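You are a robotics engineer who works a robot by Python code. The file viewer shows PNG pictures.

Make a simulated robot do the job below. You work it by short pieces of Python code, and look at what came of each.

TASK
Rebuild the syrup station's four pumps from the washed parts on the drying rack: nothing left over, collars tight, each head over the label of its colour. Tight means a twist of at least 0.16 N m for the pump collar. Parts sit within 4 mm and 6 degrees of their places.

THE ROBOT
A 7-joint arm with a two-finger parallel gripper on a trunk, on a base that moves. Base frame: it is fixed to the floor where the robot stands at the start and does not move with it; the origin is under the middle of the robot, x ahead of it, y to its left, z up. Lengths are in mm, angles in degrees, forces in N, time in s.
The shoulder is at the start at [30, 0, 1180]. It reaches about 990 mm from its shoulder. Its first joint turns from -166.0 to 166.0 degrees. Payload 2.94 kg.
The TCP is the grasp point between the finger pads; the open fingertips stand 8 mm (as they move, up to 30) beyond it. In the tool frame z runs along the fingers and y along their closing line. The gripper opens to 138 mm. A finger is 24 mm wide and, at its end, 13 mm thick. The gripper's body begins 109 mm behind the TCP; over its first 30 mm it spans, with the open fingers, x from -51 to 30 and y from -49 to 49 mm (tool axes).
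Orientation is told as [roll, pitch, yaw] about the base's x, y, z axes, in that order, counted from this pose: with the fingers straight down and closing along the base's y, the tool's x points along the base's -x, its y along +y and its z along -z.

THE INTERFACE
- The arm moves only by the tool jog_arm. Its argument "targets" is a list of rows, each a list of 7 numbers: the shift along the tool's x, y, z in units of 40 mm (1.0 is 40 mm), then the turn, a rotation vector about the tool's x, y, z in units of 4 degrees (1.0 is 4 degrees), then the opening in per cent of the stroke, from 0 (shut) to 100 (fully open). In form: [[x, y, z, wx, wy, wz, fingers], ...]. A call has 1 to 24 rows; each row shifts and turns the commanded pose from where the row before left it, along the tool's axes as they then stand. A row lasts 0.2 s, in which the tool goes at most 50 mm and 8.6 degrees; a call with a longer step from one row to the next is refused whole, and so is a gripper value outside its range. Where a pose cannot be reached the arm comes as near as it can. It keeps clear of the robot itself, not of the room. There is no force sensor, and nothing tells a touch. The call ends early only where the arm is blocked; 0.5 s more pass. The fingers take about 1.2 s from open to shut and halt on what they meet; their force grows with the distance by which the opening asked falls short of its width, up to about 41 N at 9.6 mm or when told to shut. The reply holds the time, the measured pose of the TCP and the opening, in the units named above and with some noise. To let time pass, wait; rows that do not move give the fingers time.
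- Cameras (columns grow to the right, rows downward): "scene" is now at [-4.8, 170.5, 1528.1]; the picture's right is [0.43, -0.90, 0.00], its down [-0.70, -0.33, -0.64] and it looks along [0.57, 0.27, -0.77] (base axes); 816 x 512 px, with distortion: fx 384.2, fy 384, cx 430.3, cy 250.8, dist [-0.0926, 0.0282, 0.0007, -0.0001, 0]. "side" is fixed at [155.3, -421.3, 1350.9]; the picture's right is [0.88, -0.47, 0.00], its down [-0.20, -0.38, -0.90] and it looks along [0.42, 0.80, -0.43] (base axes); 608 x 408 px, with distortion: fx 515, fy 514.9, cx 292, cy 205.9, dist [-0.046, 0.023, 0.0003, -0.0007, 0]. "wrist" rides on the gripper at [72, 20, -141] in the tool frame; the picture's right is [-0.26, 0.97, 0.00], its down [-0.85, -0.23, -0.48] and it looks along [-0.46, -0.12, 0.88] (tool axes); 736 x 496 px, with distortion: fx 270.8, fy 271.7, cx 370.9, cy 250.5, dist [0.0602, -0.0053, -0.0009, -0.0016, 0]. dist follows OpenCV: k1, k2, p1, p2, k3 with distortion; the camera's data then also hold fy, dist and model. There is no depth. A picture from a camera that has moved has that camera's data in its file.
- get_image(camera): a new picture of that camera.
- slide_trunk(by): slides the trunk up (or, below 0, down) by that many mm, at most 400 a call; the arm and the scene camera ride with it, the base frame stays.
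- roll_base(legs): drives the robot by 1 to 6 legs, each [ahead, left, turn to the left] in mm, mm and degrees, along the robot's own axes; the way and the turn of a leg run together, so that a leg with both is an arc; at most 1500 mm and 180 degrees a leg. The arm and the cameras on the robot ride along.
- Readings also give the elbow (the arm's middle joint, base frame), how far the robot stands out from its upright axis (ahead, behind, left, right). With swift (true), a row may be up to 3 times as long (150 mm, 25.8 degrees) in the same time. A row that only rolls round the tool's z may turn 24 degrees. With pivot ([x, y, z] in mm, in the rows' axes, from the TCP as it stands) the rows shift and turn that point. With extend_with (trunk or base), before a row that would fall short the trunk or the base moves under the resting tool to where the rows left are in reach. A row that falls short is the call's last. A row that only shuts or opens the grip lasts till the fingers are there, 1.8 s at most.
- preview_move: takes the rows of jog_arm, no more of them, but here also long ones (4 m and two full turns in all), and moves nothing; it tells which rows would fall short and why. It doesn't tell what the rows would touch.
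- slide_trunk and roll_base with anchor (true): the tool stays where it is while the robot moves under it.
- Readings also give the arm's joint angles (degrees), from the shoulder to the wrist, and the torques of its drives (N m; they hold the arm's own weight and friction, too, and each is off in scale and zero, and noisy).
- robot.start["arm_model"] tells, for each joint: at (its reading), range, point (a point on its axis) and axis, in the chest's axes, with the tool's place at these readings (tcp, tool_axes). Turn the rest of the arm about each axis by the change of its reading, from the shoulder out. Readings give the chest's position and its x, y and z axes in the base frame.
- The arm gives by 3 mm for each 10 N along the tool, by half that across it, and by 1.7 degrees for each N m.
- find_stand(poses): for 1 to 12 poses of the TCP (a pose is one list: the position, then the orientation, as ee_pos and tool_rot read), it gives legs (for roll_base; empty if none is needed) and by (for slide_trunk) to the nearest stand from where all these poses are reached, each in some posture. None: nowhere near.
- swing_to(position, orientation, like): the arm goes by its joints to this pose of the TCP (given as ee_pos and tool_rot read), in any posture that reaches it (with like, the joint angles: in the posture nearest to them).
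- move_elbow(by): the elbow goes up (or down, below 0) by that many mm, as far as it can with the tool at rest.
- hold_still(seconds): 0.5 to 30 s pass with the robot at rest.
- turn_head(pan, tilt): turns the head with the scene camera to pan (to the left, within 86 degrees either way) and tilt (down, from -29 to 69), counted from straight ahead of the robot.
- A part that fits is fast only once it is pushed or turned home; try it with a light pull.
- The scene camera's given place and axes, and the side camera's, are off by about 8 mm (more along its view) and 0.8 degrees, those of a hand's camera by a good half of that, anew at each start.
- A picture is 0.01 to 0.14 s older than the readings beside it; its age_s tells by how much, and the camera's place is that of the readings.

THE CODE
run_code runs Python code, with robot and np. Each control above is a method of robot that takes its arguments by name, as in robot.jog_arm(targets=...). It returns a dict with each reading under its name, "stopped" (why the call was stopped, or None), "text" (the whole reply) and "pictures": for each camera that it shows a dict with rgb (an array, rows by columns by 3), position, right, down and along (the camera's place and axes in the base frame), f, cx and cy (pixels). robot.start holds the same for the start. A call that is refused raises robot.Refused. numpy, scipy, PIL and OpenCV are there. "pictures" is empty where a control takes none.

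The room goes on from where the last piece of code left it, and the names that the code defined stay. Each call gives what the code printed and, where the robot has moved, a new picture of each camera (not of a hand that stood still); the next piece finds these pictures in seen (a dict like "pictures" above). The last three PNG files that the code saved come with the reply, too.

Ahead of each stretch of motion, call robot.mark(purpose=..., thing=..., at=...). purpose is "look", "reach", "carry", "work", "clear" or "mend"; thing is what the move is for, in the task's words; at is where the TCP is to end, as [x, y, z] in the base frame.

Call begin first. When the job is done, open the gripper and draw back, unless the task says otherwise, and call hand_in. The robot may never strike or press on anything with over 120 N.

Request:
begin()

```text
The code runs in /workdir/runs/start0.
t: 0.0
ee_pos: [319.1, 292.2, 1081.6]
tool_rot: [0.1, -0.1, 0.0]
finger_gap: 138.3
joint angles: [-58.7, 11.7, -14.8, 113.6, 3.6, 55.2, 42.2]
joint torques: [-0.69, -10.4, -0.25, -5.99, 0.0, 0.27, -0.12]
elbow: [90.7, 81.9, 1527.6]
trunk travel left (down, up): [-400.0, 54.0]
robot x, y, heading: [-1.5, 0.1, -0.1]
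stands out: [370.0, 283.0, 386.0, 283.0]
chest position: [-0.5, 0.5, 1179.5]
chest axes: [[1.0, 0.0, 0.0], [0.0, 1.0, 0.0], [0.0, 0.0, 1.0]]
head pan, tilt: [25.3, 50.5]
at 0 s; pictures: scene, wrist, side
```

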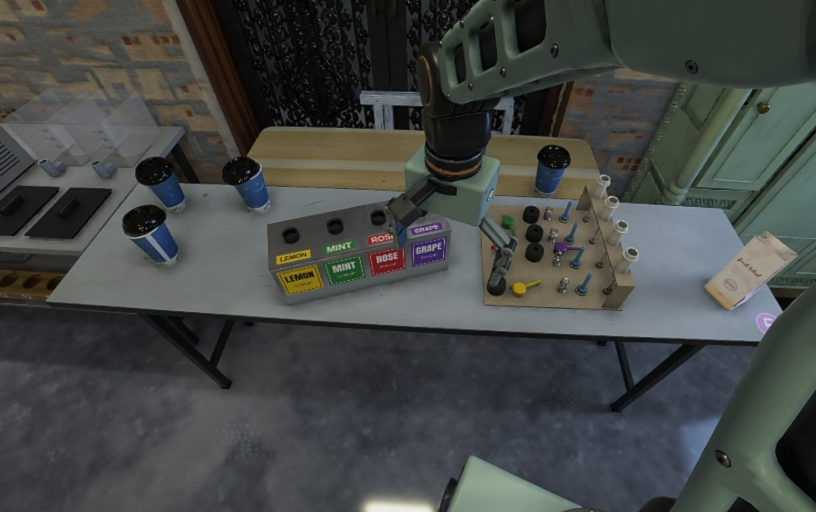

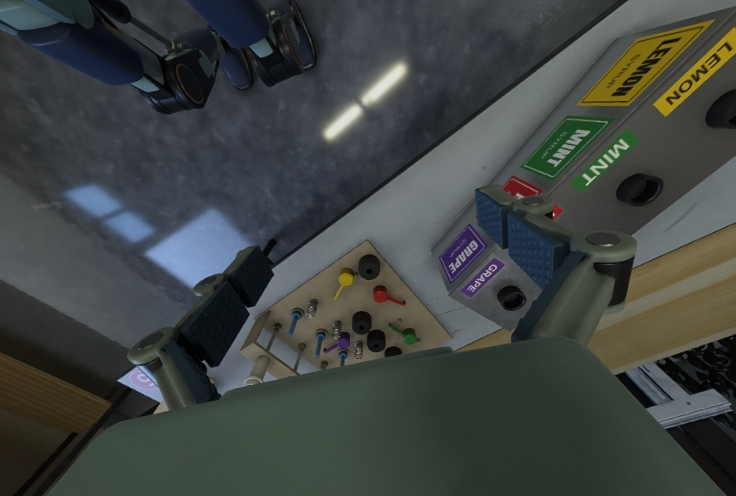

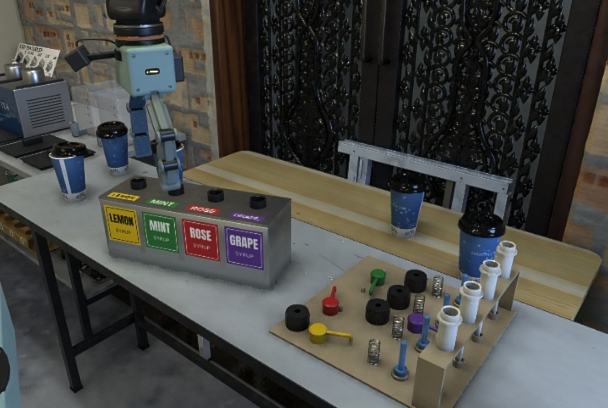

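```python
import cv2, json, os
from PIL import Image
print(robot.start.keys())
for k,v in robot.start.items():
    if k not in('pictures','text'): print(k,v)
for c,p in robot.start['pictures'].items():
    print(c,{k:v for k,v in p.items() if k!='rgb'})
def crop(p,x0,y0,x1,y1,s,name):
    im=p['rgb'] if isinstance(p,dict) else p
    a=cv2.resize(np.ascontiguousarray(im[y0:y1,x0:x1]),None,fx=s,fy=s,interpolation=cv2.INTER_CUBIC)
    Image.fromarray(a).save(name)
P0=robot.start['pictures']
crop(P0['scene'],470,160,660,320,6,'a.png')
crop(P0['side'],260,220,540,408,5,'b.png')
crop(P0['wrist'],230,230,460,390,5,'c.png')
```

```text
dict_keys(['stopped', 'text', 't', 'ee_pos', 'tool_rot', 'finger_gap', 'joint angles', 'joint torques', 'elbow', 'trunk travel left (down, up)', 'robot x, y, heading', 'stands out', 'chest position', 'chest axes', 'head pan, tilt', 'pictures', 'arm_model'])
stopped None
t 0.0
ee_pos [319.1, 292.2, 1081.6]
tool_rot [0.1, -0.1, 0.0]
finger_gap 138.3
joint angles [-58.7, 11.7, -14.8, 113.6, 3.6, 55.2, 42.2]
joint torques [-0.69, -10.4, -0.25, -5.99, 0.0, 0.27, -0.12]
elbow [90.7, 81.9, 1527.6]
trunk travel left (down, up) [-400.0, 54.0]
robot x, y, heading [-1.5, 0.1, -0.1]
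stands out [370.0, 283.0, 386.0, 283.0]
chest position [-0.5, 0.5, 1179.5]
chest axes [[1.0, 0.0, 0.0], [0.0, 1.0, 0.0], [0.0, 0.0, 1.0]]
head pan, tilt [25.3, 50.5]
arm_model {'at': [-58.73, 11.69, -14.75, 113.57, 3.61, 55.16, 42.2], 'range': [[-164.0, 164.0], [-84.0, 118.0], [-147.0, 147.0], [2.0, 147.0], [-164.0, 164.0], [-115.0, 115.0], [-172.0, 172.0]], 'point': [[30.0, 0.0, -140.0], [30.0, 0.0, 0.0], [41.4, 18.7, 105.8], [92.1, 85.5, 345.8], [173.2, 162.0, 309.9], [317.9, 293.2, 174.0], [317.9, 293.2, 104.0]], 'axis': [[0.0, 0.0, -1.0], [-0.8547, 0.5191, 0.0], [0.1052, 0.1732, 0.9793], [-0.6971, 0.7151, -0.0516], [0.608, 0.5514, -0.5711], [-0.6718, 0.7408, 0.0001], [0.0, 0.0001, -1.0]], 'slides': [False, False, False, False, False, False, False], 'tcp': [317.9, 293.2, -98.0], 'tool_axes': [[-1.0, -0.0001, 0.0], [-0.0001, 1.0, 0.0001], [0.0, 0.0001, -1.0]]}
scene {'position': array([  -4.8,  170.5, 1528.1]), 'right': array([ 0.4267, -0.9044,  0.    ]), 'down': array([-0.6981, -0.3294, -0.6357]), 'along': array([ 0.5749,  0.2713, -0.7719]), 'f': 384.2, 'cx': 430.3, 'cy': 250.8, 'fy': 384.0, 'dist': array([-0.0926,  0.0282,  0.0007, -0.0001,  0.    ]), 'model': 'radial', 'age_s': 0.091}
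wrist {'position': array([ 245.3,  313. , 1223.3]), 'right': array([ 2.632e-01,  9.647e-01, -3.000e-04]), 'down': array([ 0.8488, -0.2314,  0.4754]), 'along': array([ 0.4585, -0.1254, -0.8798]), 'f': 270.8, 'cx': 370.9, 'cy': 250.5, 'fy': 271.7, 'dist': array([ 0.0602, -0.0053, -0.0009, -0.0016,  0.    ]), 'model': 'radial', 'age_s': 0.084}
side {'position': array([ 155.3, -421.3, 1350.9]), 'right': array([ 0.8828, -0.4697,  0.    ]), 'down': array([-0.2019, -0.3796, -0.9029]), 'along': array([ 0.4241,  0.7971, -0.4299]), 'f': 515.0, 'cx': 292.0, 'cy': 205.9, 'fy': 514.9, 'dist': array([-0.046 ,  0.023 ,  0.0003, -0.0007,  0.    ]), 'model': 'radial', 'age_s': 0.09}
at 0 s; pictures: a.png, b.png, c.png
```

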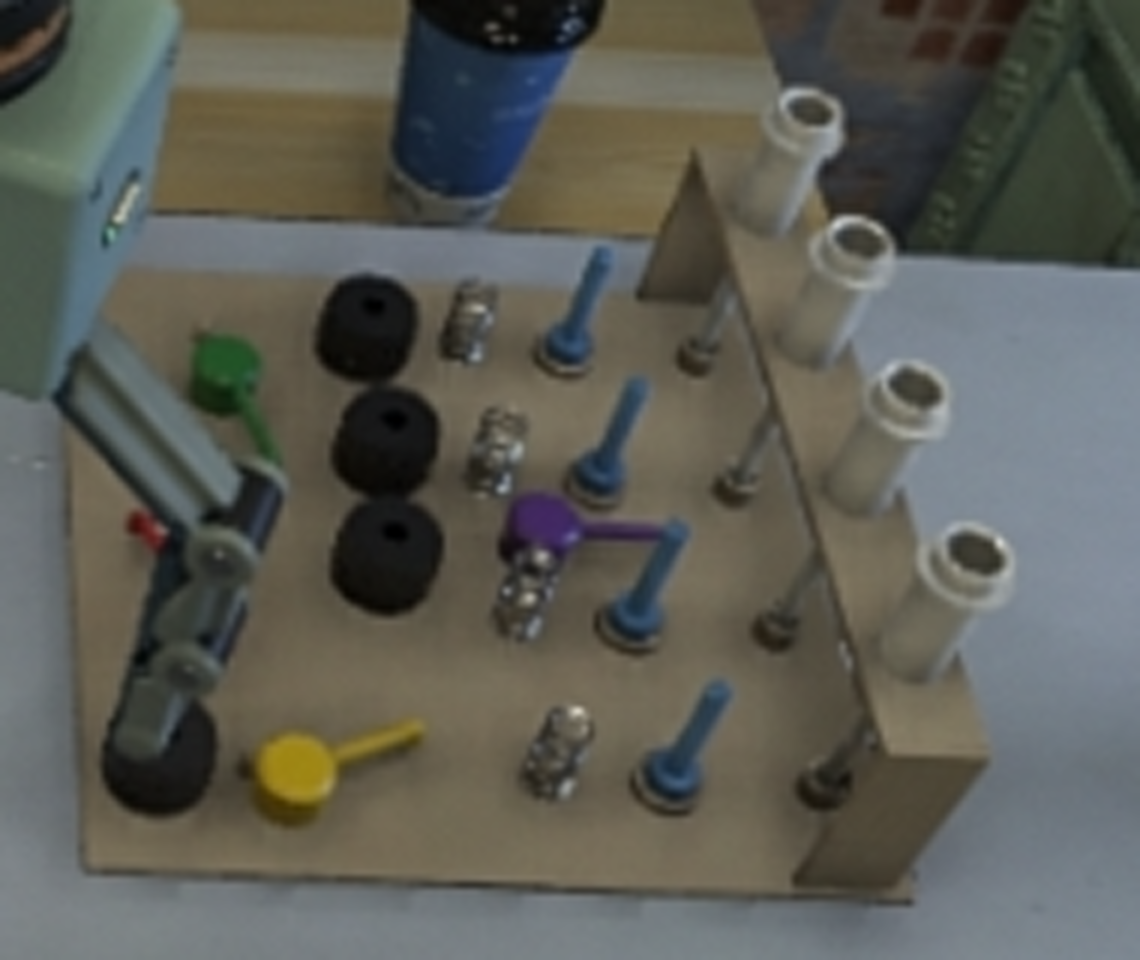

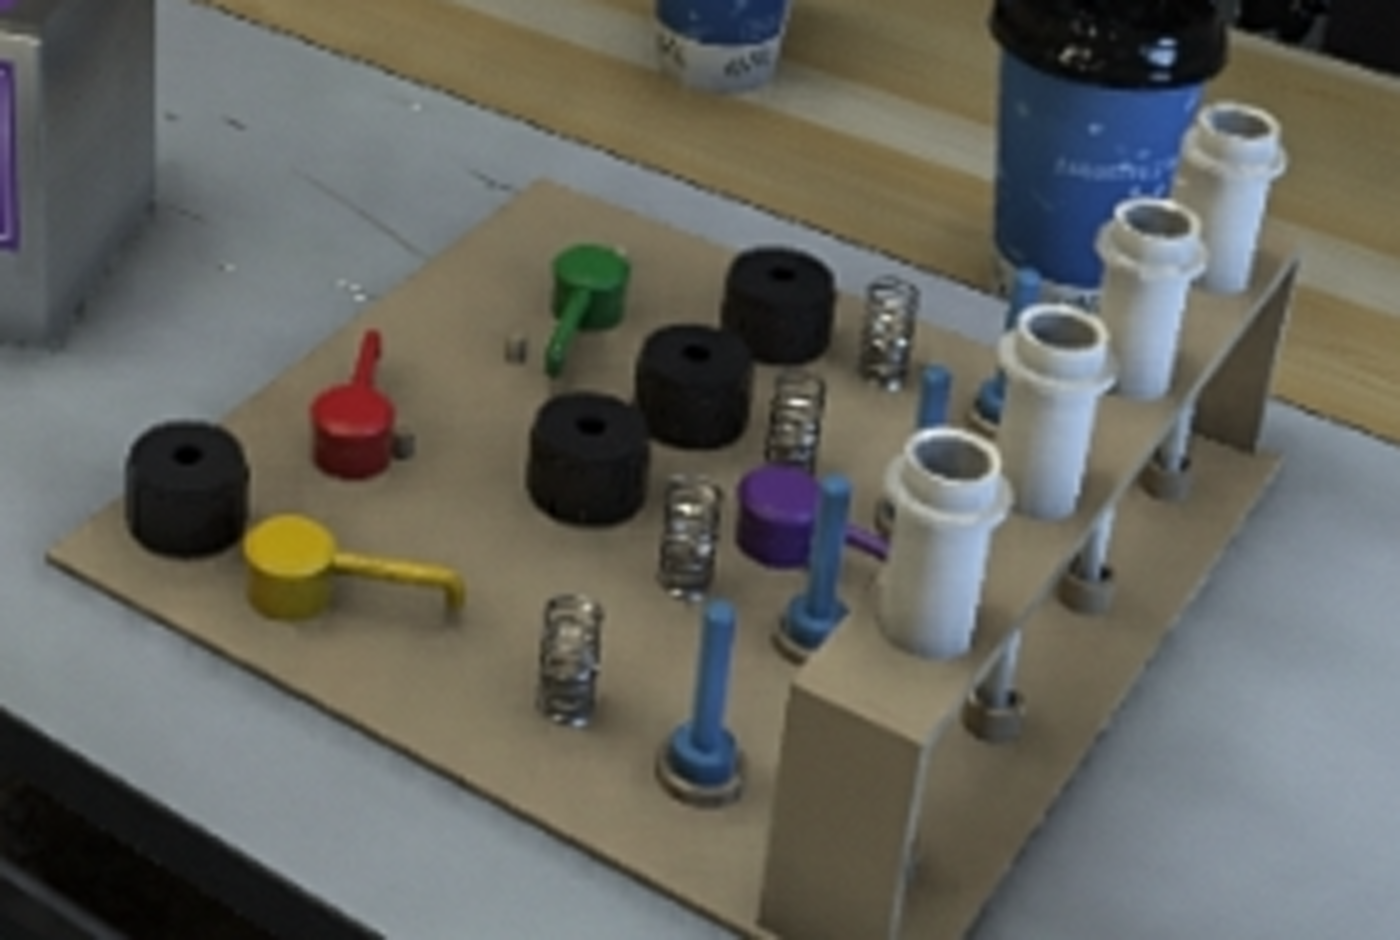

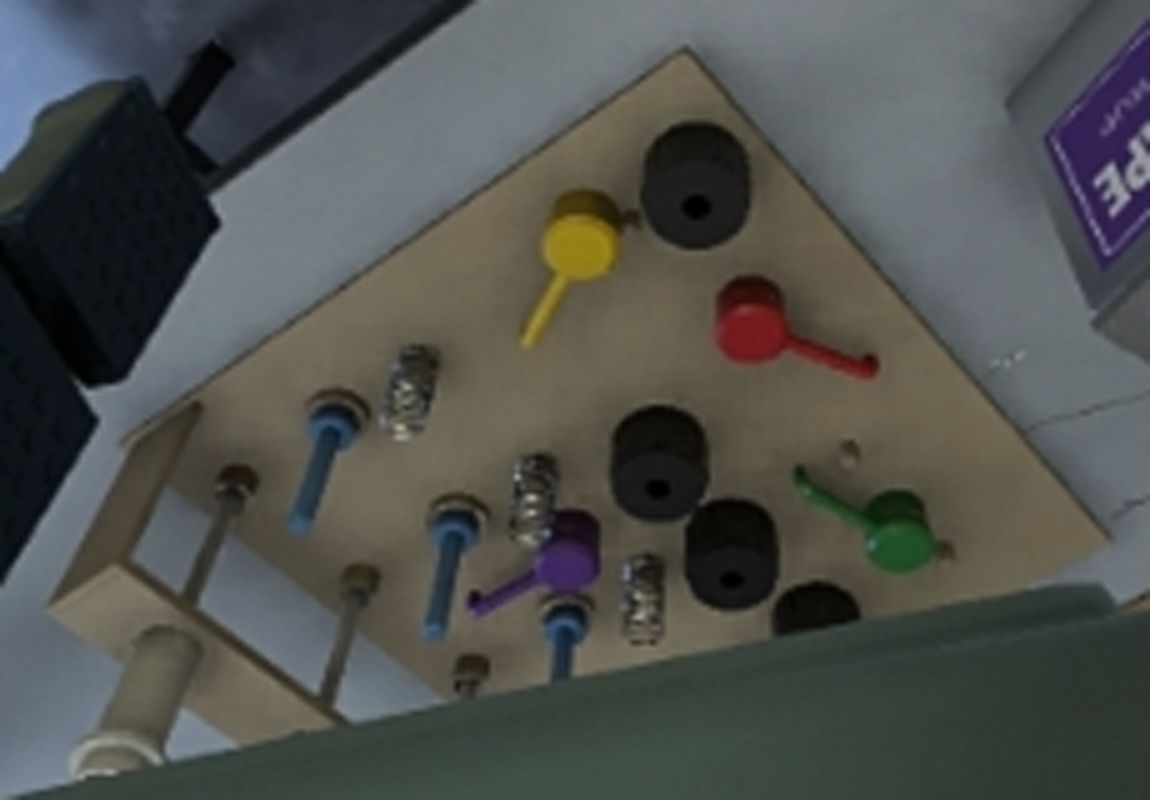

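```python
from scipy.spatial.transform import Rotation as Rot
from scipy.optimize import least_squares
def K(p): return np.array([[p['f'],0,p['cx']],[0,p['fy'],p['cy']],[0,0,1.]])
def Rc(p):
    M=np.array([p['right'],p['down'],p['along']],float)
    u,s,vt=np.linalg.svd(M); return u@vt
def proj(p,X):
    X=np.atleast_2d(np.array(X,float))
    c=(X-p['position'])@Rc(p).T
    uv,_=cv2.projectPoints(c.reshape(-1,1,3),np.zeros(3),np.zeros(3),K(p),np.array(p['dist'],float))
    return uv.reshape(-1,2)
def ray(p,uv):
    n=cv2.undistortPointsIter(np.array(uv,float).reshape(-1,1,2),K(p),np.array(p['dist'],float),None,None,(3,50,1e-9)).reshape(2)
    d=Rc(p).T@np.array([n[0],n[1],1]); return d/np.linalg.norm(d)
def onz(p,uv,z):
    d=ray(p,uv); o=np.array(p['position'],float); return o+d*(z-o[2])/d[2]
def tri(obs):
    A=np.zeros((3,3));b=np.zeros(3)
    for p,uv in obs:
        d=ray(p,uv);M=np.eye(3)-np.outer(d,d);A+=M;b+=M@p['position']
    X=np.linalg.solve(A,b)
    return X,[np.round(proj(p,X)[0]-uv,1) for p,uv in obs]
def stack(cam,n=6):
    ps=[robot.get_image(camera=cam) for i in range(n)]
    p=dict(ps[-1]['pictures'][cam]); p['rgb']=np.mean([q['pictures'][cam]['rgb'].astype(float) for q in ps],0).round().astype(np.uint8)
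    p['reads']=[{k:v for k,v in q.items() if k not in('pictures','text')} for q in ps]
    p['position']=np.mean([q['pictures'][cam]['position'] for q in ps],0)
    for k in('right','down','along'): p[k]=np.mean([q['pictures'][cam][k] for q in ps],0)
    return p
S0={c:stack(c) for c in('scene','side','wrist')}
print(S0['wrist']['reads'])
def gcrop(p,x0,y0,x1,y1,s,name,gain=1.0,gam=1.0,pts=None,grid=10):
    im=p['rgb'] if isinstance(p,dict) else p
    a=cv2.resize(np.ascontiguousarray(im[y0:y1,x0:x1]),None,fx=s,fy=s,interpolation=cv2.INTER_CUBIC)
    a=(np.clip((a/255.)**gam*gain,0,1)*255).astype(np.uint8).copy()
    if grid:
        for x in range((x0//grid+1)*grid,x1,grid):
            X=int((x-x0+.5)*s-.5); cv2.line(a,(X,0),(X,8),(255,255,0),1)
            if x%(2*grid)==0: cv2.putText(a,str(x),(X-14,22),0,0.42,(255,255,0),1)
        for y in range((y0//grid+1)*grid,y1,grid):
            Y=int((y-y0+.5)*s-.5); cv2.line(a,(0,Y),(8,Y),(255,255,0),1)
            if y%(2*grid)==0: cv2.putText(a,str(y),(10,Y+4),0,0.42,(255,255,0),1)
    if pts is not None:
        for q in pts:
            cv2.circle(a,(int(round((q[0]-x0+.5)*s-.5)),int(round((q[1]-y0+.5)*s-.5))),1,(0,255,0),-1)
    if name: Image.fromarray(a).save(name)
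    return a
gcrop(S0['scene'],255,180,465,315,6,'a.png',gam=.7)
gcrop(S0['side'],90,160,300,300,6,'b.png',gam=.7)
gcrop(S0['wrist'],420,0,736,340,3,'c.png',gam=.7)
```

```text
[{'stopped': None, 'taken': ''}, {'stopped': None, 'taken': ''}, {'stopped': None, 'taken': ''}, {'stopped': None, 'taken': ''}, {'stopped': None, 'taken': ''}, {'stopped': None, 'taken': ''}]
at 0 s; pictures: a.png, b.png, c.png
```

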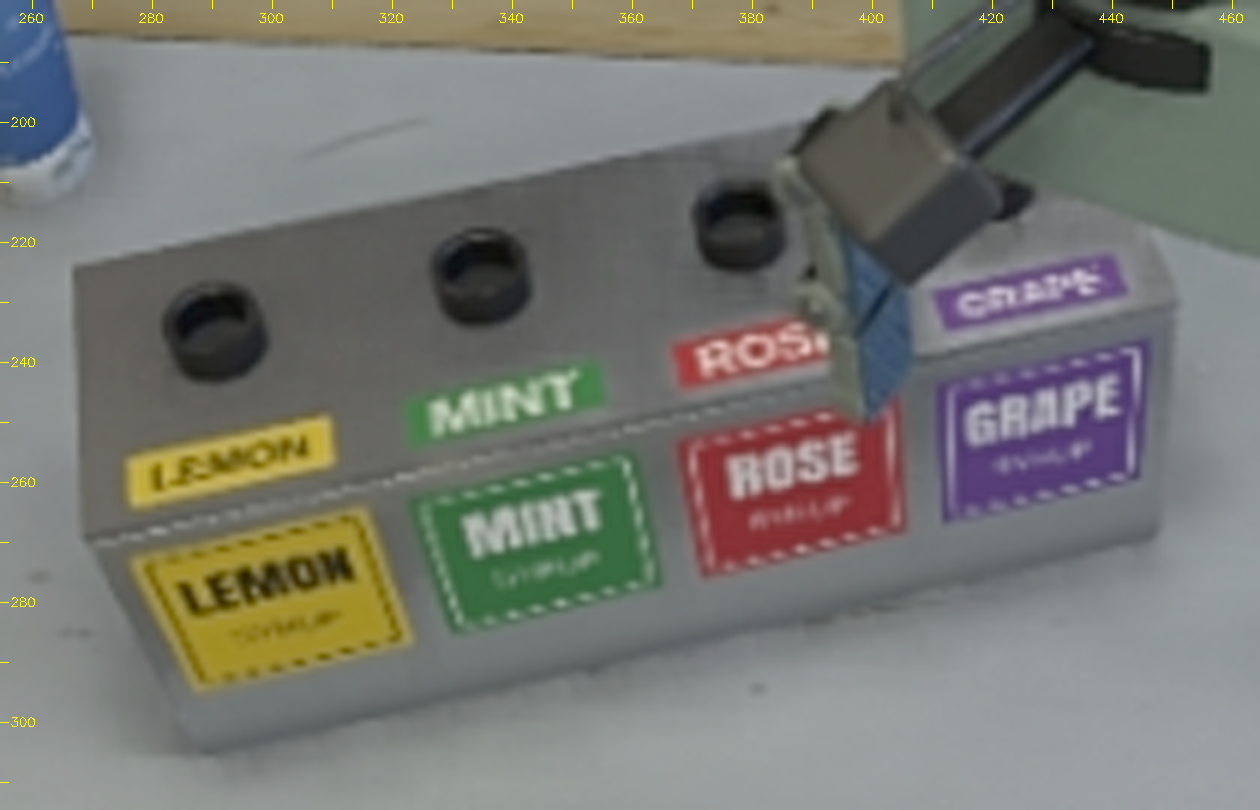

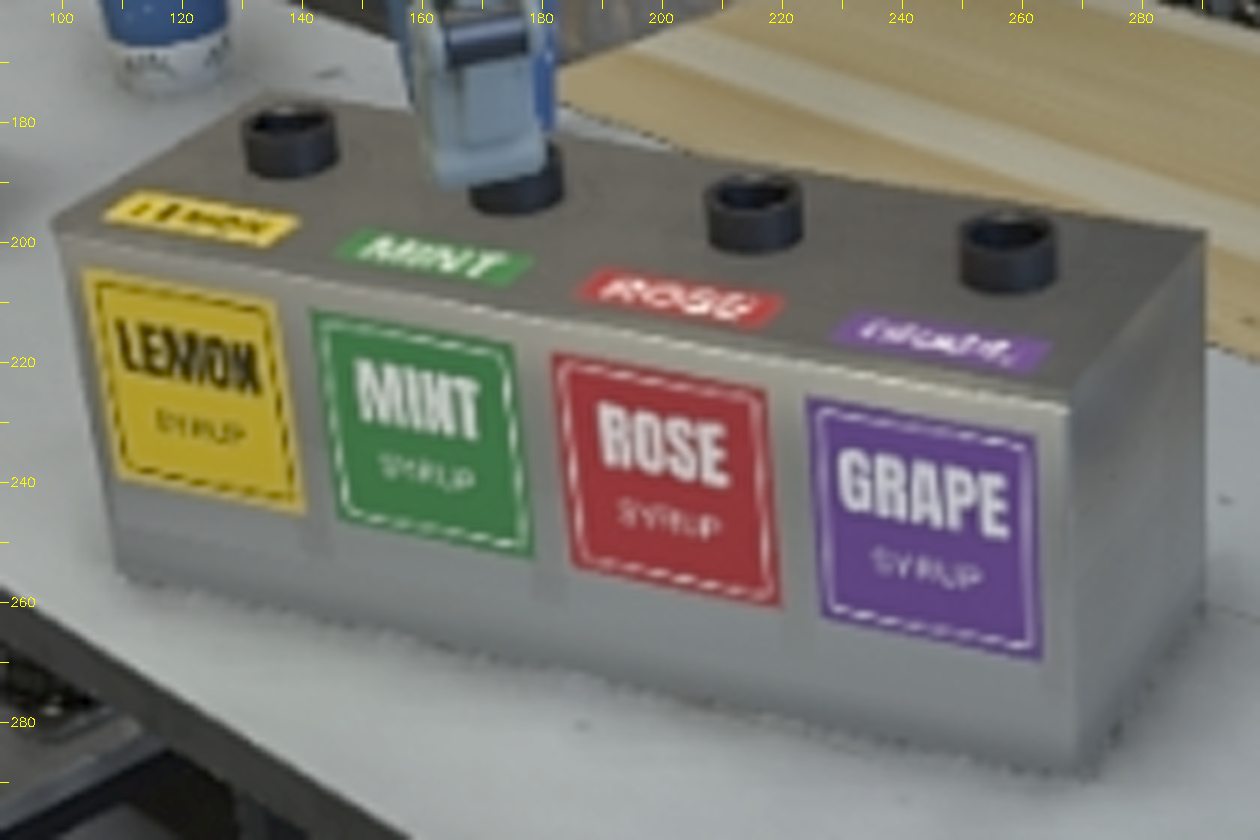

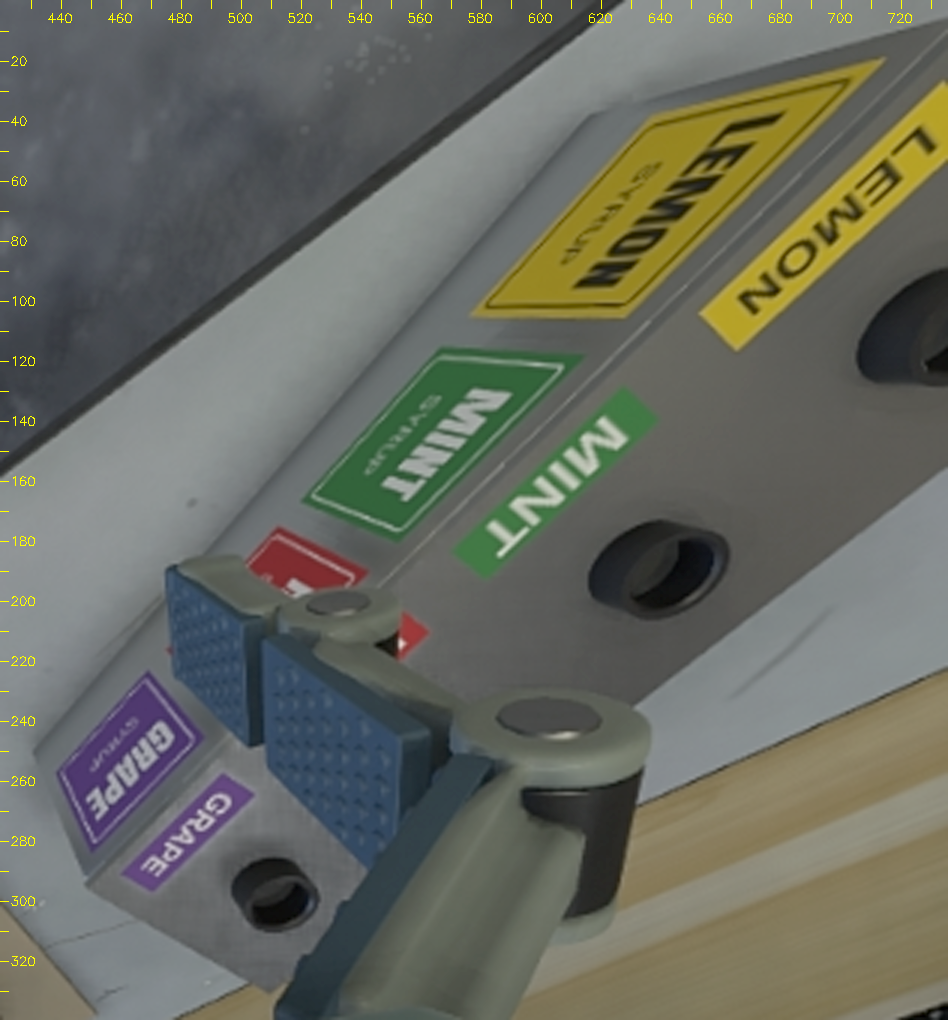

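```python
gcrop(S0['scene'],475,165,655,320,7,'a.png',gam=.7)
gcrop(S0['side'],260,230,530,408,5,'b.png',gam=.7)
gcrop(S0['wrist'],235,230,460,390,6,'c.png',gam=.7)
```

```text
at 0 s; pictures: a.png, b.png, c.png
```

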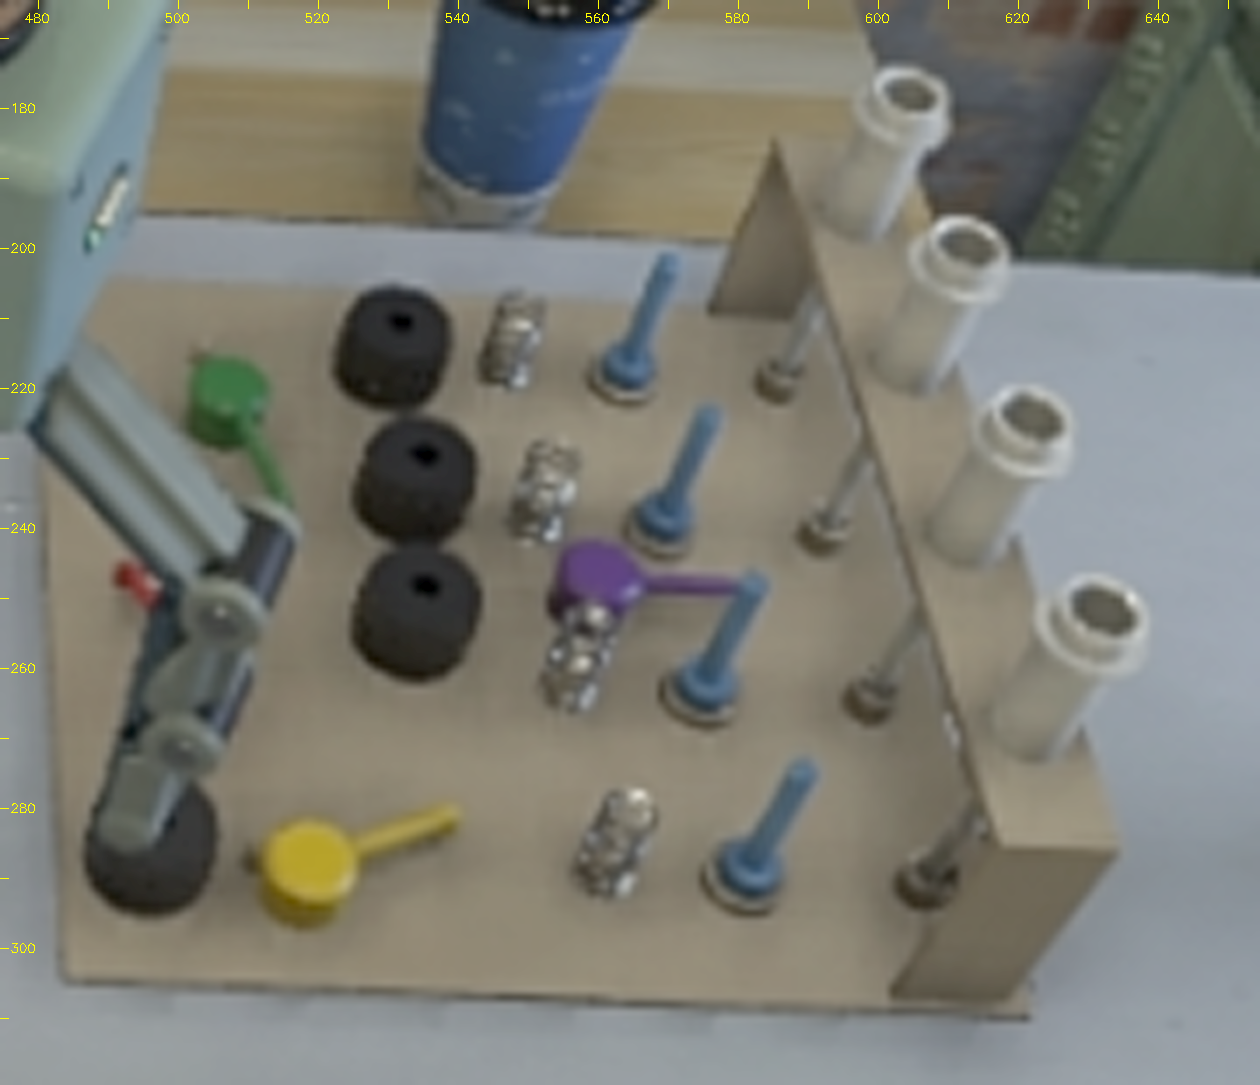

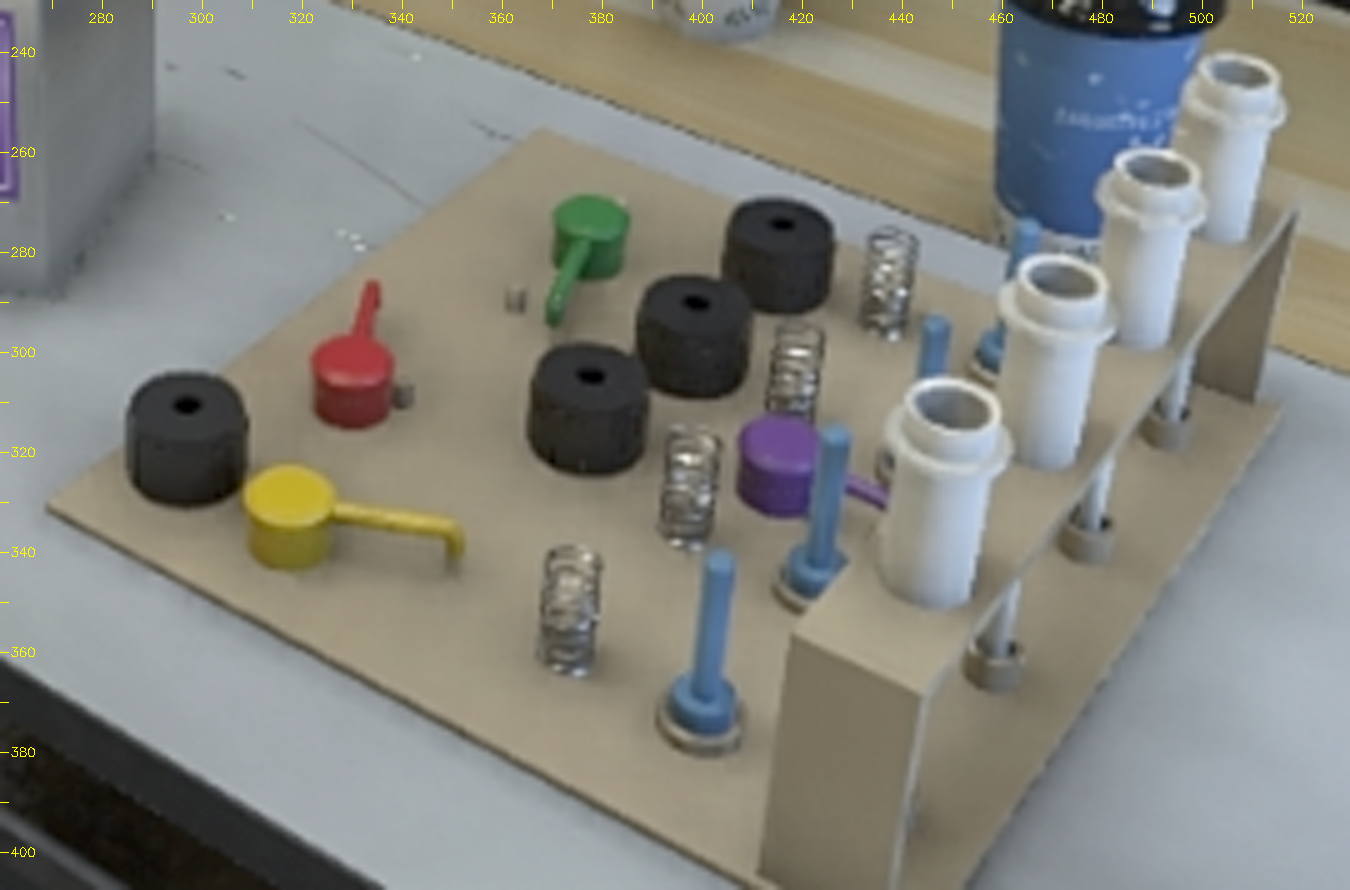

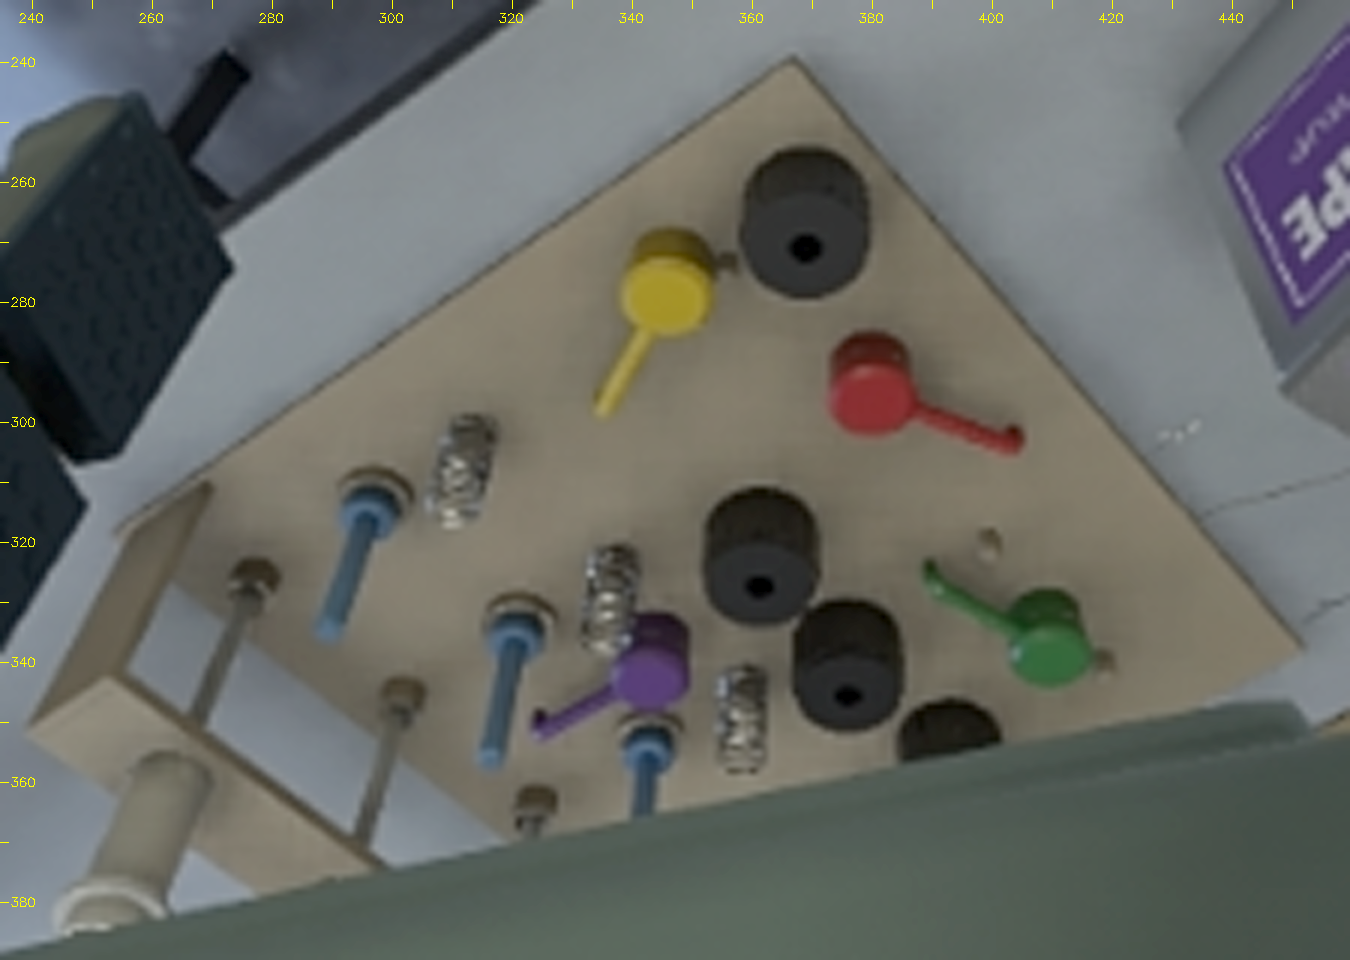

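```python
def cv(x0,y0,s,d): return {k:np.array([x0+(v[0]+.5)/s-.5,y0+(v[1]+.5)/s-.5]) for k,v in d.items()}
O={'scene':{},'side':{},'wrist':{}}
O['scene'].update(cv(475,165,7,dict(cB=(426,585),cC=(424,454),cD=(401,321),hY=(310,860),hG=(229,386),hP=(599,573),p1=(803,772),p2=(752,582),p3=(708,415),p4=(667,262),b1=(1103,609),b2=(1031,417),b3=(966,243),b4=(908,94),kNL=(62,981),kNR=(1030,1015))))
O['side'].update(cv(260,230,5,dict(cA=(187,405),cB=(591,376),cC=(696,302),cD=(782,224),hY=(289,492),hR=(353,358),hG=(591,216),hP=(782,440),p1=(719,558),p2=(835,433),p3=(935,322),p4=(1027,225),b1=(953,405),b2=(1062,278),b3=(1157,170),b4=(1238,72),kNL=(47,507),kFL=(543,128))))
O['wrist'].update(cv(235,230,6,dict(cA=(805,247),cB=(759,586),cC=(847,695),hY=(666,298),hR=(871,400),hG=(1049,653),hP=(650,677),p1=(329,628),p2=(491,757),kNL=(793,59),kFL=(1303,648),kNR=(115,528))))
def lab(n,pts): return {n+k:v for k,v in zip(('TL','TR','BR','BL'),pts) if v is not None}
d=dict(nL=(212,318),nM=(479,263),nR=(739,213))
d.update(lab('L',[(133,556),(368,507),(413,642),(197,692)]));d.update(lab('M',[(413,497),(637,452),(662,586),(453,635)]));d.update(lab('R',[(678,440),None,(907,530),(702,577)]));d.update(lab('G',[(938,383),(1150,338),(1141,478),(944,524)]))
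O['scene'].update(cv(255,180,6,d))
d=dict(nL=(289,118),nR=(754,188),nG=(1008,224))
d.update(lab('L',[(82,267),(277,299),(306,516),(114,478)]));d.update(lab('M',[(310,308),(514,343),(536,559),(337,517)]));d.update(lab('R',[(551,351),(767,389),(783,608),(572,565)]));d.update(lab('G',[(806,395),(1036,433),(1043,660),(822,616)]))
O['side'].update(cv(90,160,6,d))
d=dict(nM=(677,573),nG=(280,904))
d.update(lab('L',[(886,58),(627,317),(470,316),(645,116)]));d.update(lab('M',[(585,355),(397,541),(302,500),(441,347)]));d.update(lab('G',[(203,724),(93,852),(56,772),(149,672)]))
O['wrist'].update(cv(420,0,3,d))
def pert(p,x):
    q=dict(p); R=Rc(p); R2=Rot.from_rotvec(np.radians(x[3:6])).as_matrix()@R
    q['position']=np.array(p['position'])+R.T@x[:3]; q['right'],q['down'],q['along']=R2
    return q
cams=['scene','side','wrist']
names=sorted({k for c in O for k in O[c] if sum(k in O[e] for e in O)>=2})
X0=np.array([tri([(S0[c],O[c][k]) for c in cams if k in O[c]])[0] for k in names])
def res(x):
    r=[];X=x[18:].reshape(-1,3)
    for i,c in enumerate(cams):
        q=pert(S0[c],x[6*i:6*i+6]); idx=[j for j,k in enumerate(names) if k in O[c]]
        r.append(((proj(q,X[idx])-np.array([O[c][names[j]] for j in idx]))/0.35).ravel())
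        sc=.55 if c=='wrist' else 1
        r.append(x[6*i:6*i+6]/(np.array([5,5,8,.5,.5,.5])*sc))
    # level constraints
    for grp in (['LTL','LTR','MTL','MTR','RTL','GTL','GTR'],['LBL','LBR','MBL','MBR','RBL','RBR','GBL','GBR'],['cA','cB','cC','cD'],['p1','p2','p3','p4'],['b1','b2','b3','b4'],['hY','hR','hG','hP'],['kNL','kNR','kFL'],['nL','nM','nR','nG']):
        z=X[[names.index(k) for k in grp],2]; r.append((z-z.mean())/.3)
    return np.concatenate(r)
sol=least_squares(res,np.r_[np.zeros(18),X0.ravel()])
print(sol.cost,len(sol.fun)); print(sol.x[:18].reshape(3,6).round(2))
W={k:v for k,v in zip(names,sol.x[18:].reshape(-1,3))}
for k in names: print(k,W[k].round(1))
C0={c:pert(S0[c],sol.x[6*i:6*i+6]) for i,c in enumerate(cams)}
```

```text
75.69864771063692 248
[[-2.59  9.19  1.28  0.38 -0.55  0.24]
 [ 1.21  5.14  5.63 -0.04 -0.3  -0.31]
 [ 0.88  3.22 -5.95 -0.13 -0.42 -0.02]]
GBL [467.5 434.4 790.1]
GBR [520.8 373.1 790.2]
GTL [463.2 433.7 875.2]
GTR [520.9 373.2 875.4]
LBL [273.3 650.3 790.1]
LBR [328.9 590.9 789.9]
LTL [274.6 652.7 875.3]
LTR [329.7 591.1 875.3]
MBL [338.4 579.6 790.2]
MBR [392.7 518.6 790.1]
MTL [339.  578.9 875.3]
MTR [392.7 517.1 875.3]
RBL [402.4 507.4 790.1]
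RBR [457.  445.8 790.1]
RTL [402.5 506.2 875.3]
b1 [628.5 -11.6 904.4]
b2 [702.4  19.2 904.3]
b3 [776.9  50.  904.2]
b4 [850.3  80.8 904.3]
cA [522.3 237.9 779. ]
cB [660.1 182.6 779. ]
cC [722.8 200.3 779. ]
cD [788.2 227.2 779. ]
hG [731.9 278.6 771. ]
hP [702.2 126.3 771.1]
hR [595.1 242.2 771.1]
hY [534.  186.3 771.2]
kFL [781.8 376.9 745.7]
kNL [470.4 248.2 745.6]
kNR [595.7 -56.  745.6]
nG [548.  450.9 911. ]
nL [356.4 668.2 910.8]
nM [420.1 596.8 910.9]
nR [483.6 523.5 910.8]
p1 [604.   47.5 816.3]
p2 [678.1  78.4 816.2]
p3 [751.5 109.  816.3]
p4 [826.3 139.3 816.2]
at 0 s; pictures: none, as the robot has not moved
```

```python
gcrop(S0['wrist'],0,0,368,160,3,'a.png',gam=.6)
gcrop(S0['scene'],0,100,816,512,2,'b.png',gam=.7,grid=20)
for uv in [(50,302),(400,325),(780,341),(138,184),(722,209)]:
    X=onz(C0['scene'],uv,742); print(uv,X.round(),'n',(X[:2]@[.924,.381]).round(),'l',(X[:2]@[-.381,.924]).round())
for uv in [(180,80),(285,45),(235,70)]:
    print(uv,[onz(C0['wrist'],uv,z).round() for z in (0,100,400)])
poses=[[850,81,930,0,0,-67.6],[850,81,1090,0,0,-67.6],[826,139,830,0,0,-67.6],[788,227,785,0,0,-67.6],[522,238,785,0,0,-67.6],[628,-12,930,0,0,-67.6],[356,668,1100,0,0,0],[356,668,940,0,0,0],[548,451,1100,0,0,0]]
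r=robot.find_stand(poses=poses);print(r['text'])
```

```text
(50, 302) [  10. 1215.  742.] n 472.0 l 1119.0
(400, 325) [339. 402. 742.] n 467.0 l 242.0
(780, 341) [ 673. -424.  742.] n 460.0 l -648.0
(138, 184) [ 412. 1391.  742.] n 911.0 l 1128.0
(722, 209) [1101. -305.  742.] n 901.0 l -701.0
(180, 80) [array([  10., -346.,    0.]), array([  29., -293.,  100.]), array([  86., -132.,  400.])]
(285, 45) [array([ 6., 70.,  0.]), array([ 25.,  90., 100.]), array([ 84., 150., 400.])]
(235, 70) [array([  28., -137.,    0.]), array([  46., -100.,  100.]), array([ 99.,  10., 400.])]
legs: [[225.0, 150.0, 0.0], [0.0, 0.0, 15.0]]
by: 0.0
at 0 s; pictures: scene, wrist, side, a.png, b.png
```

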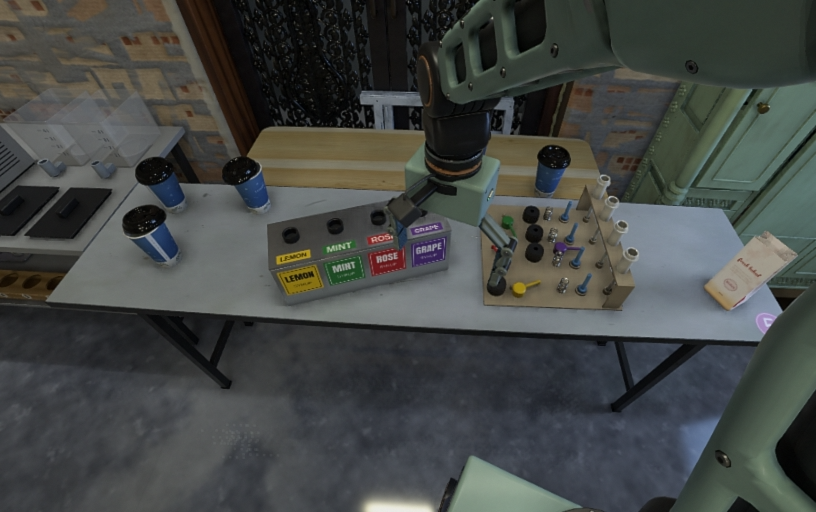

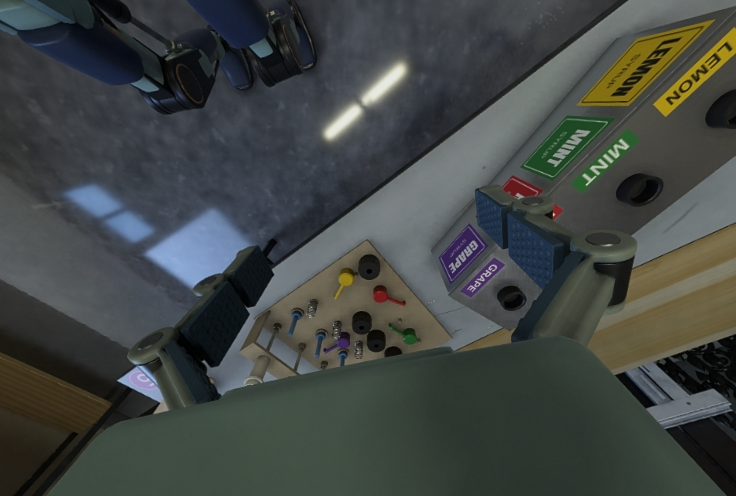

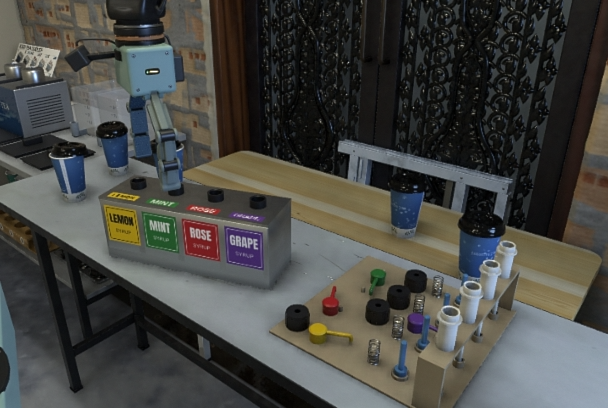

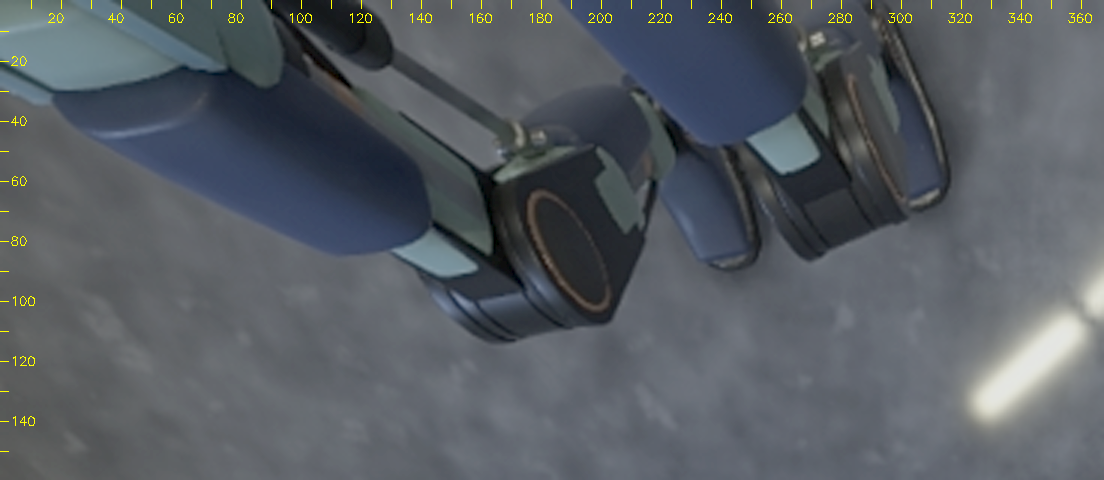

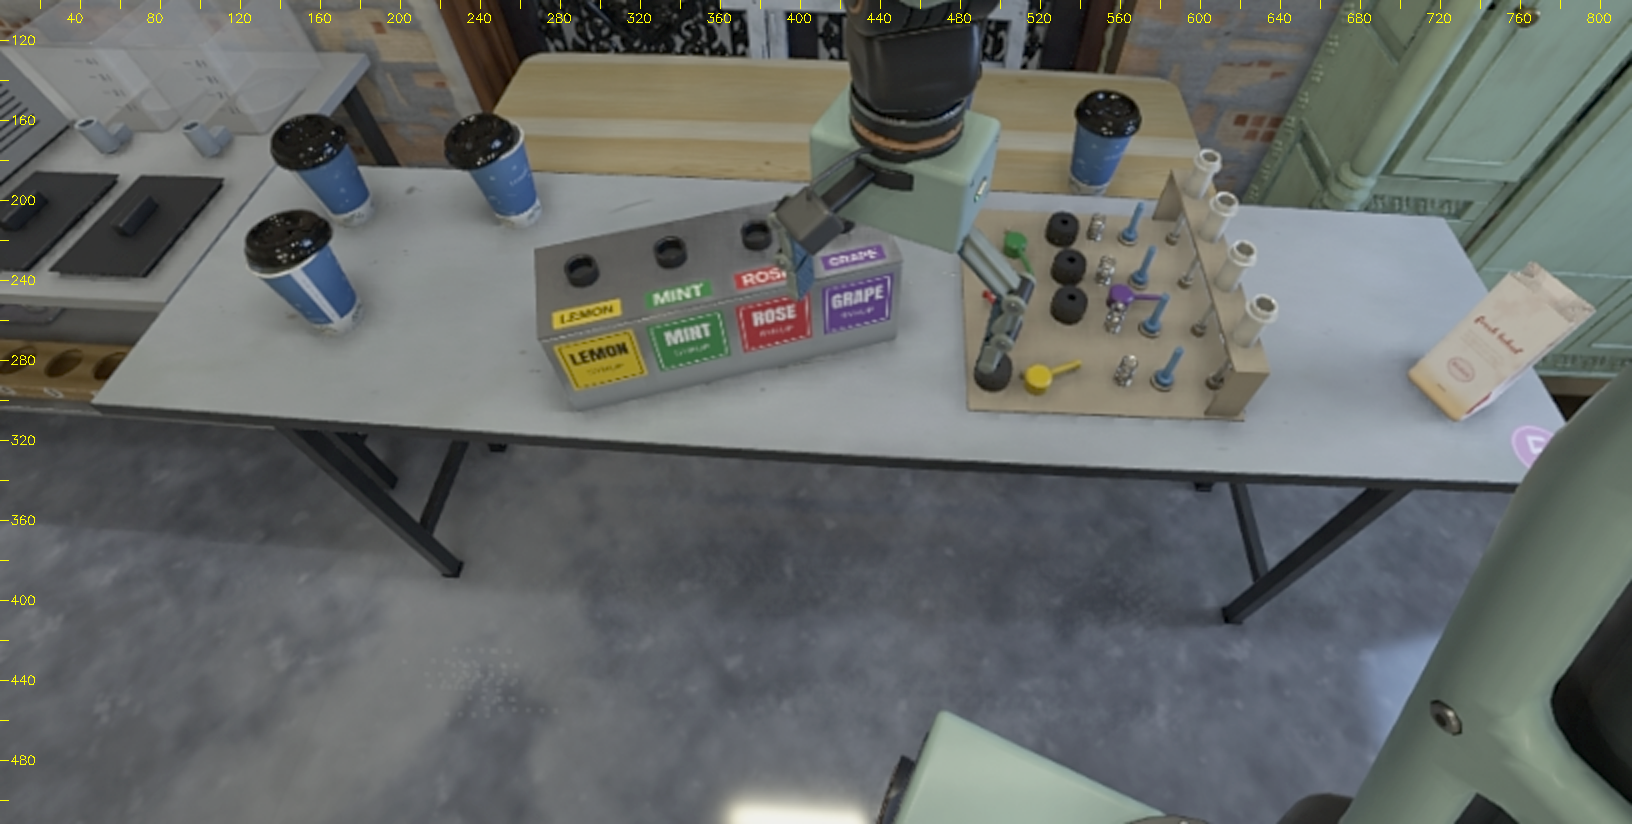

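```python
for i in range(4):
    q=robot.get_image(camera='wrist'); p=q['pictures']['wrist']; print(p['position'],p['right'],p['along'],p['age_s'],p['rgb'][300,300:303].tolist())
print(q['text'])
AM=robot.start['arm_model']
def Rtool(rpy):
    return Rot.from_euler('xyz',rpy,degrees=True).as_matrix()@np.diag([-1.,1,-1])
def rpy_of(R): return Rot.from_matrix(R@np.diag([-1.,1,-1])).as_euler('xyz',degrees=True)
def fk(q):
    R=np.eye(3);t=np.zeros(3)
    for i in range(7):
        a=np.array(AM['axis'][i]);a=a/np.linalg.norm(a);p=np.array(AM['point'][i])
        Ri=Rot.from_rotvec(a*np.radians(q[i]-AM['at'][i])).as_matrix()
        t=t+R@(p-Ri@p);R=R@Ri
    return R@np.array(AM['tcp'])+t,R@np.array(AM['tool_axes']).T
def ik(X,rpy,base,q0):
    Rb=Rot.from_euler('z',base[2],degrees=True).as_matrix(); Xc=Rb.T@(np.array(X)-[base[0],base[1],1180]); Rt=Rb.T@Rtool(rpy)
    def f(q):
        p,R=fk(q); return np.r_[p-Xc,300*Rot.from_matrix(R@Rt.T).as_rotvec(),.01*(q-q0),.02*q[2]]
    s=least_squares(f,q0); return s.x.round(0),np.abs(s.fun[:6]).max().round(1)
for P in poses: print(P,*ik(P[:3],P[3:],(173,39,22),np.array([0,20,0,90,0,60,40.])))
```

```text
[ 245.3  313.  1223.3] [ 2.632e-01  9.647e-01 -3.000e-04] [ 0.4585 -0.1254 -0.8798] 0.084 [[102, 96, 80], [101, 95, 79], [99, 93, 77]]
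[ 245.3  313.  1223.3] [ 2.632e-01  9.647e-01 -3.000e-04] [ 0.4585 -0.1254 -0.8798] 0.084 [[102, 95, 79], [100, 94, 78], [100, 93, 78]]
[ 245.3  313.  1223.3] [ 2.632e-01  9.647e-01 -3.000e-04] [ 0.4585 -0.1254 -0.8798] 0.084 [[94, 88, 73], [94, 89, 74], [92, 86, 72]]
[ 245.3  313.  1223.3] [ 2.632e-01  9.647e-01 -3.000e-04] [ 0.4585 -0.1254 -0.8798] 0.084 [[108, 101, 84], [107, 100, 83], [107, 100, 83]]
taken
[850, 81, 930, 0, 0, -67.6] [18. 59. -4. 60.  4. 62. 69.] 0.0
[850, 81, 1090, 0, 0, -67.6] [18. 50. -3. 49.  2. 81. 69.] 0.0
[826, 139, 830, 0, 0, -67.6] [12. 65. -4. 65.  5. 50. 73.] 0.0
[788, 227, 785, 0, 0, -67.6] [ 3. 68. -5. 68.  6. 44. 81.] 0.0
[522, 238, 785, 0, 0, -67.6] [-13.  48.  -5. 124.  26.   9.  74.] 0.0
[628, -12, 930, 0, 0, -67.6] [ 25.  30.  -6. 116.   5.  34.  55.] 0.0
[356, 668, 1100, 0, 0, 0] [-53.  47.   2.  53.  -1.  80.  77.] 0.0
[356, 668, 940, 0, 0, 0] [-53.  56.   1.  64.  -1.  60.  77.] 0.0
[548, 451, 1100, 0, 0, 0] [-25.  28.   3.  87.  -1.  66.  50.] 0.0
at 0 s; pictures: none, as the robot has not moved
```

```python
robot.mark(purpose='reach',thing='pump body on the drying rack',at=[359,429,1082])
r=robot.roll_base(legs=[[180,5,22]]);print(r['text'])
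LOG=[r]
S1={c:stack(c) for c in('scene','side','wrist')}
for c in S1: print(c,S1[c]['position'],S1[c]['along'])
```

```text
t: 2.8
ee_pos: [357.9, 428.8, 1080.8]
tool_rot: [0.0, 0.0, 21.8]
finger_gap: 138.3
joint angles: [-45.7, 11.3, -0.2, 113.5, 0.0, 55.2, 45.5]
joint torques: [-0.59, -10.85, 0.31, -5.84, 0.05, 0.22, -0.15]
elbow: [238.3, 147.4, 1526.7]
trunk travel left (down, up): [-400.0, 54.0]
robot x, y, heading: [169.2, 36.9, 21.7]
stands out: [370.0, 283.0, 386.0, 283.0]
chest position: [170.5, 37.6, 1178.5]
chest axes: [[0.9287, 0.3707, -0.0002], [-0.3707, 0.9287, 0.0], [0.0002, 0.0001, 1.0]]
head pan, tilt: [25.3, 50.5]
scene [ 103.8  194.3 1527.7] [ 0.4332  0.465  -0.7721]
side [ 155.3 -421.3 1350.9] [ 0.4241  0.7971 -0.4299]
wrist [ 283.6  420.5 1222.4] [ 0.4734  0.0533 -0.8793]
at 3 s; pictures: scene, wrist, side
```

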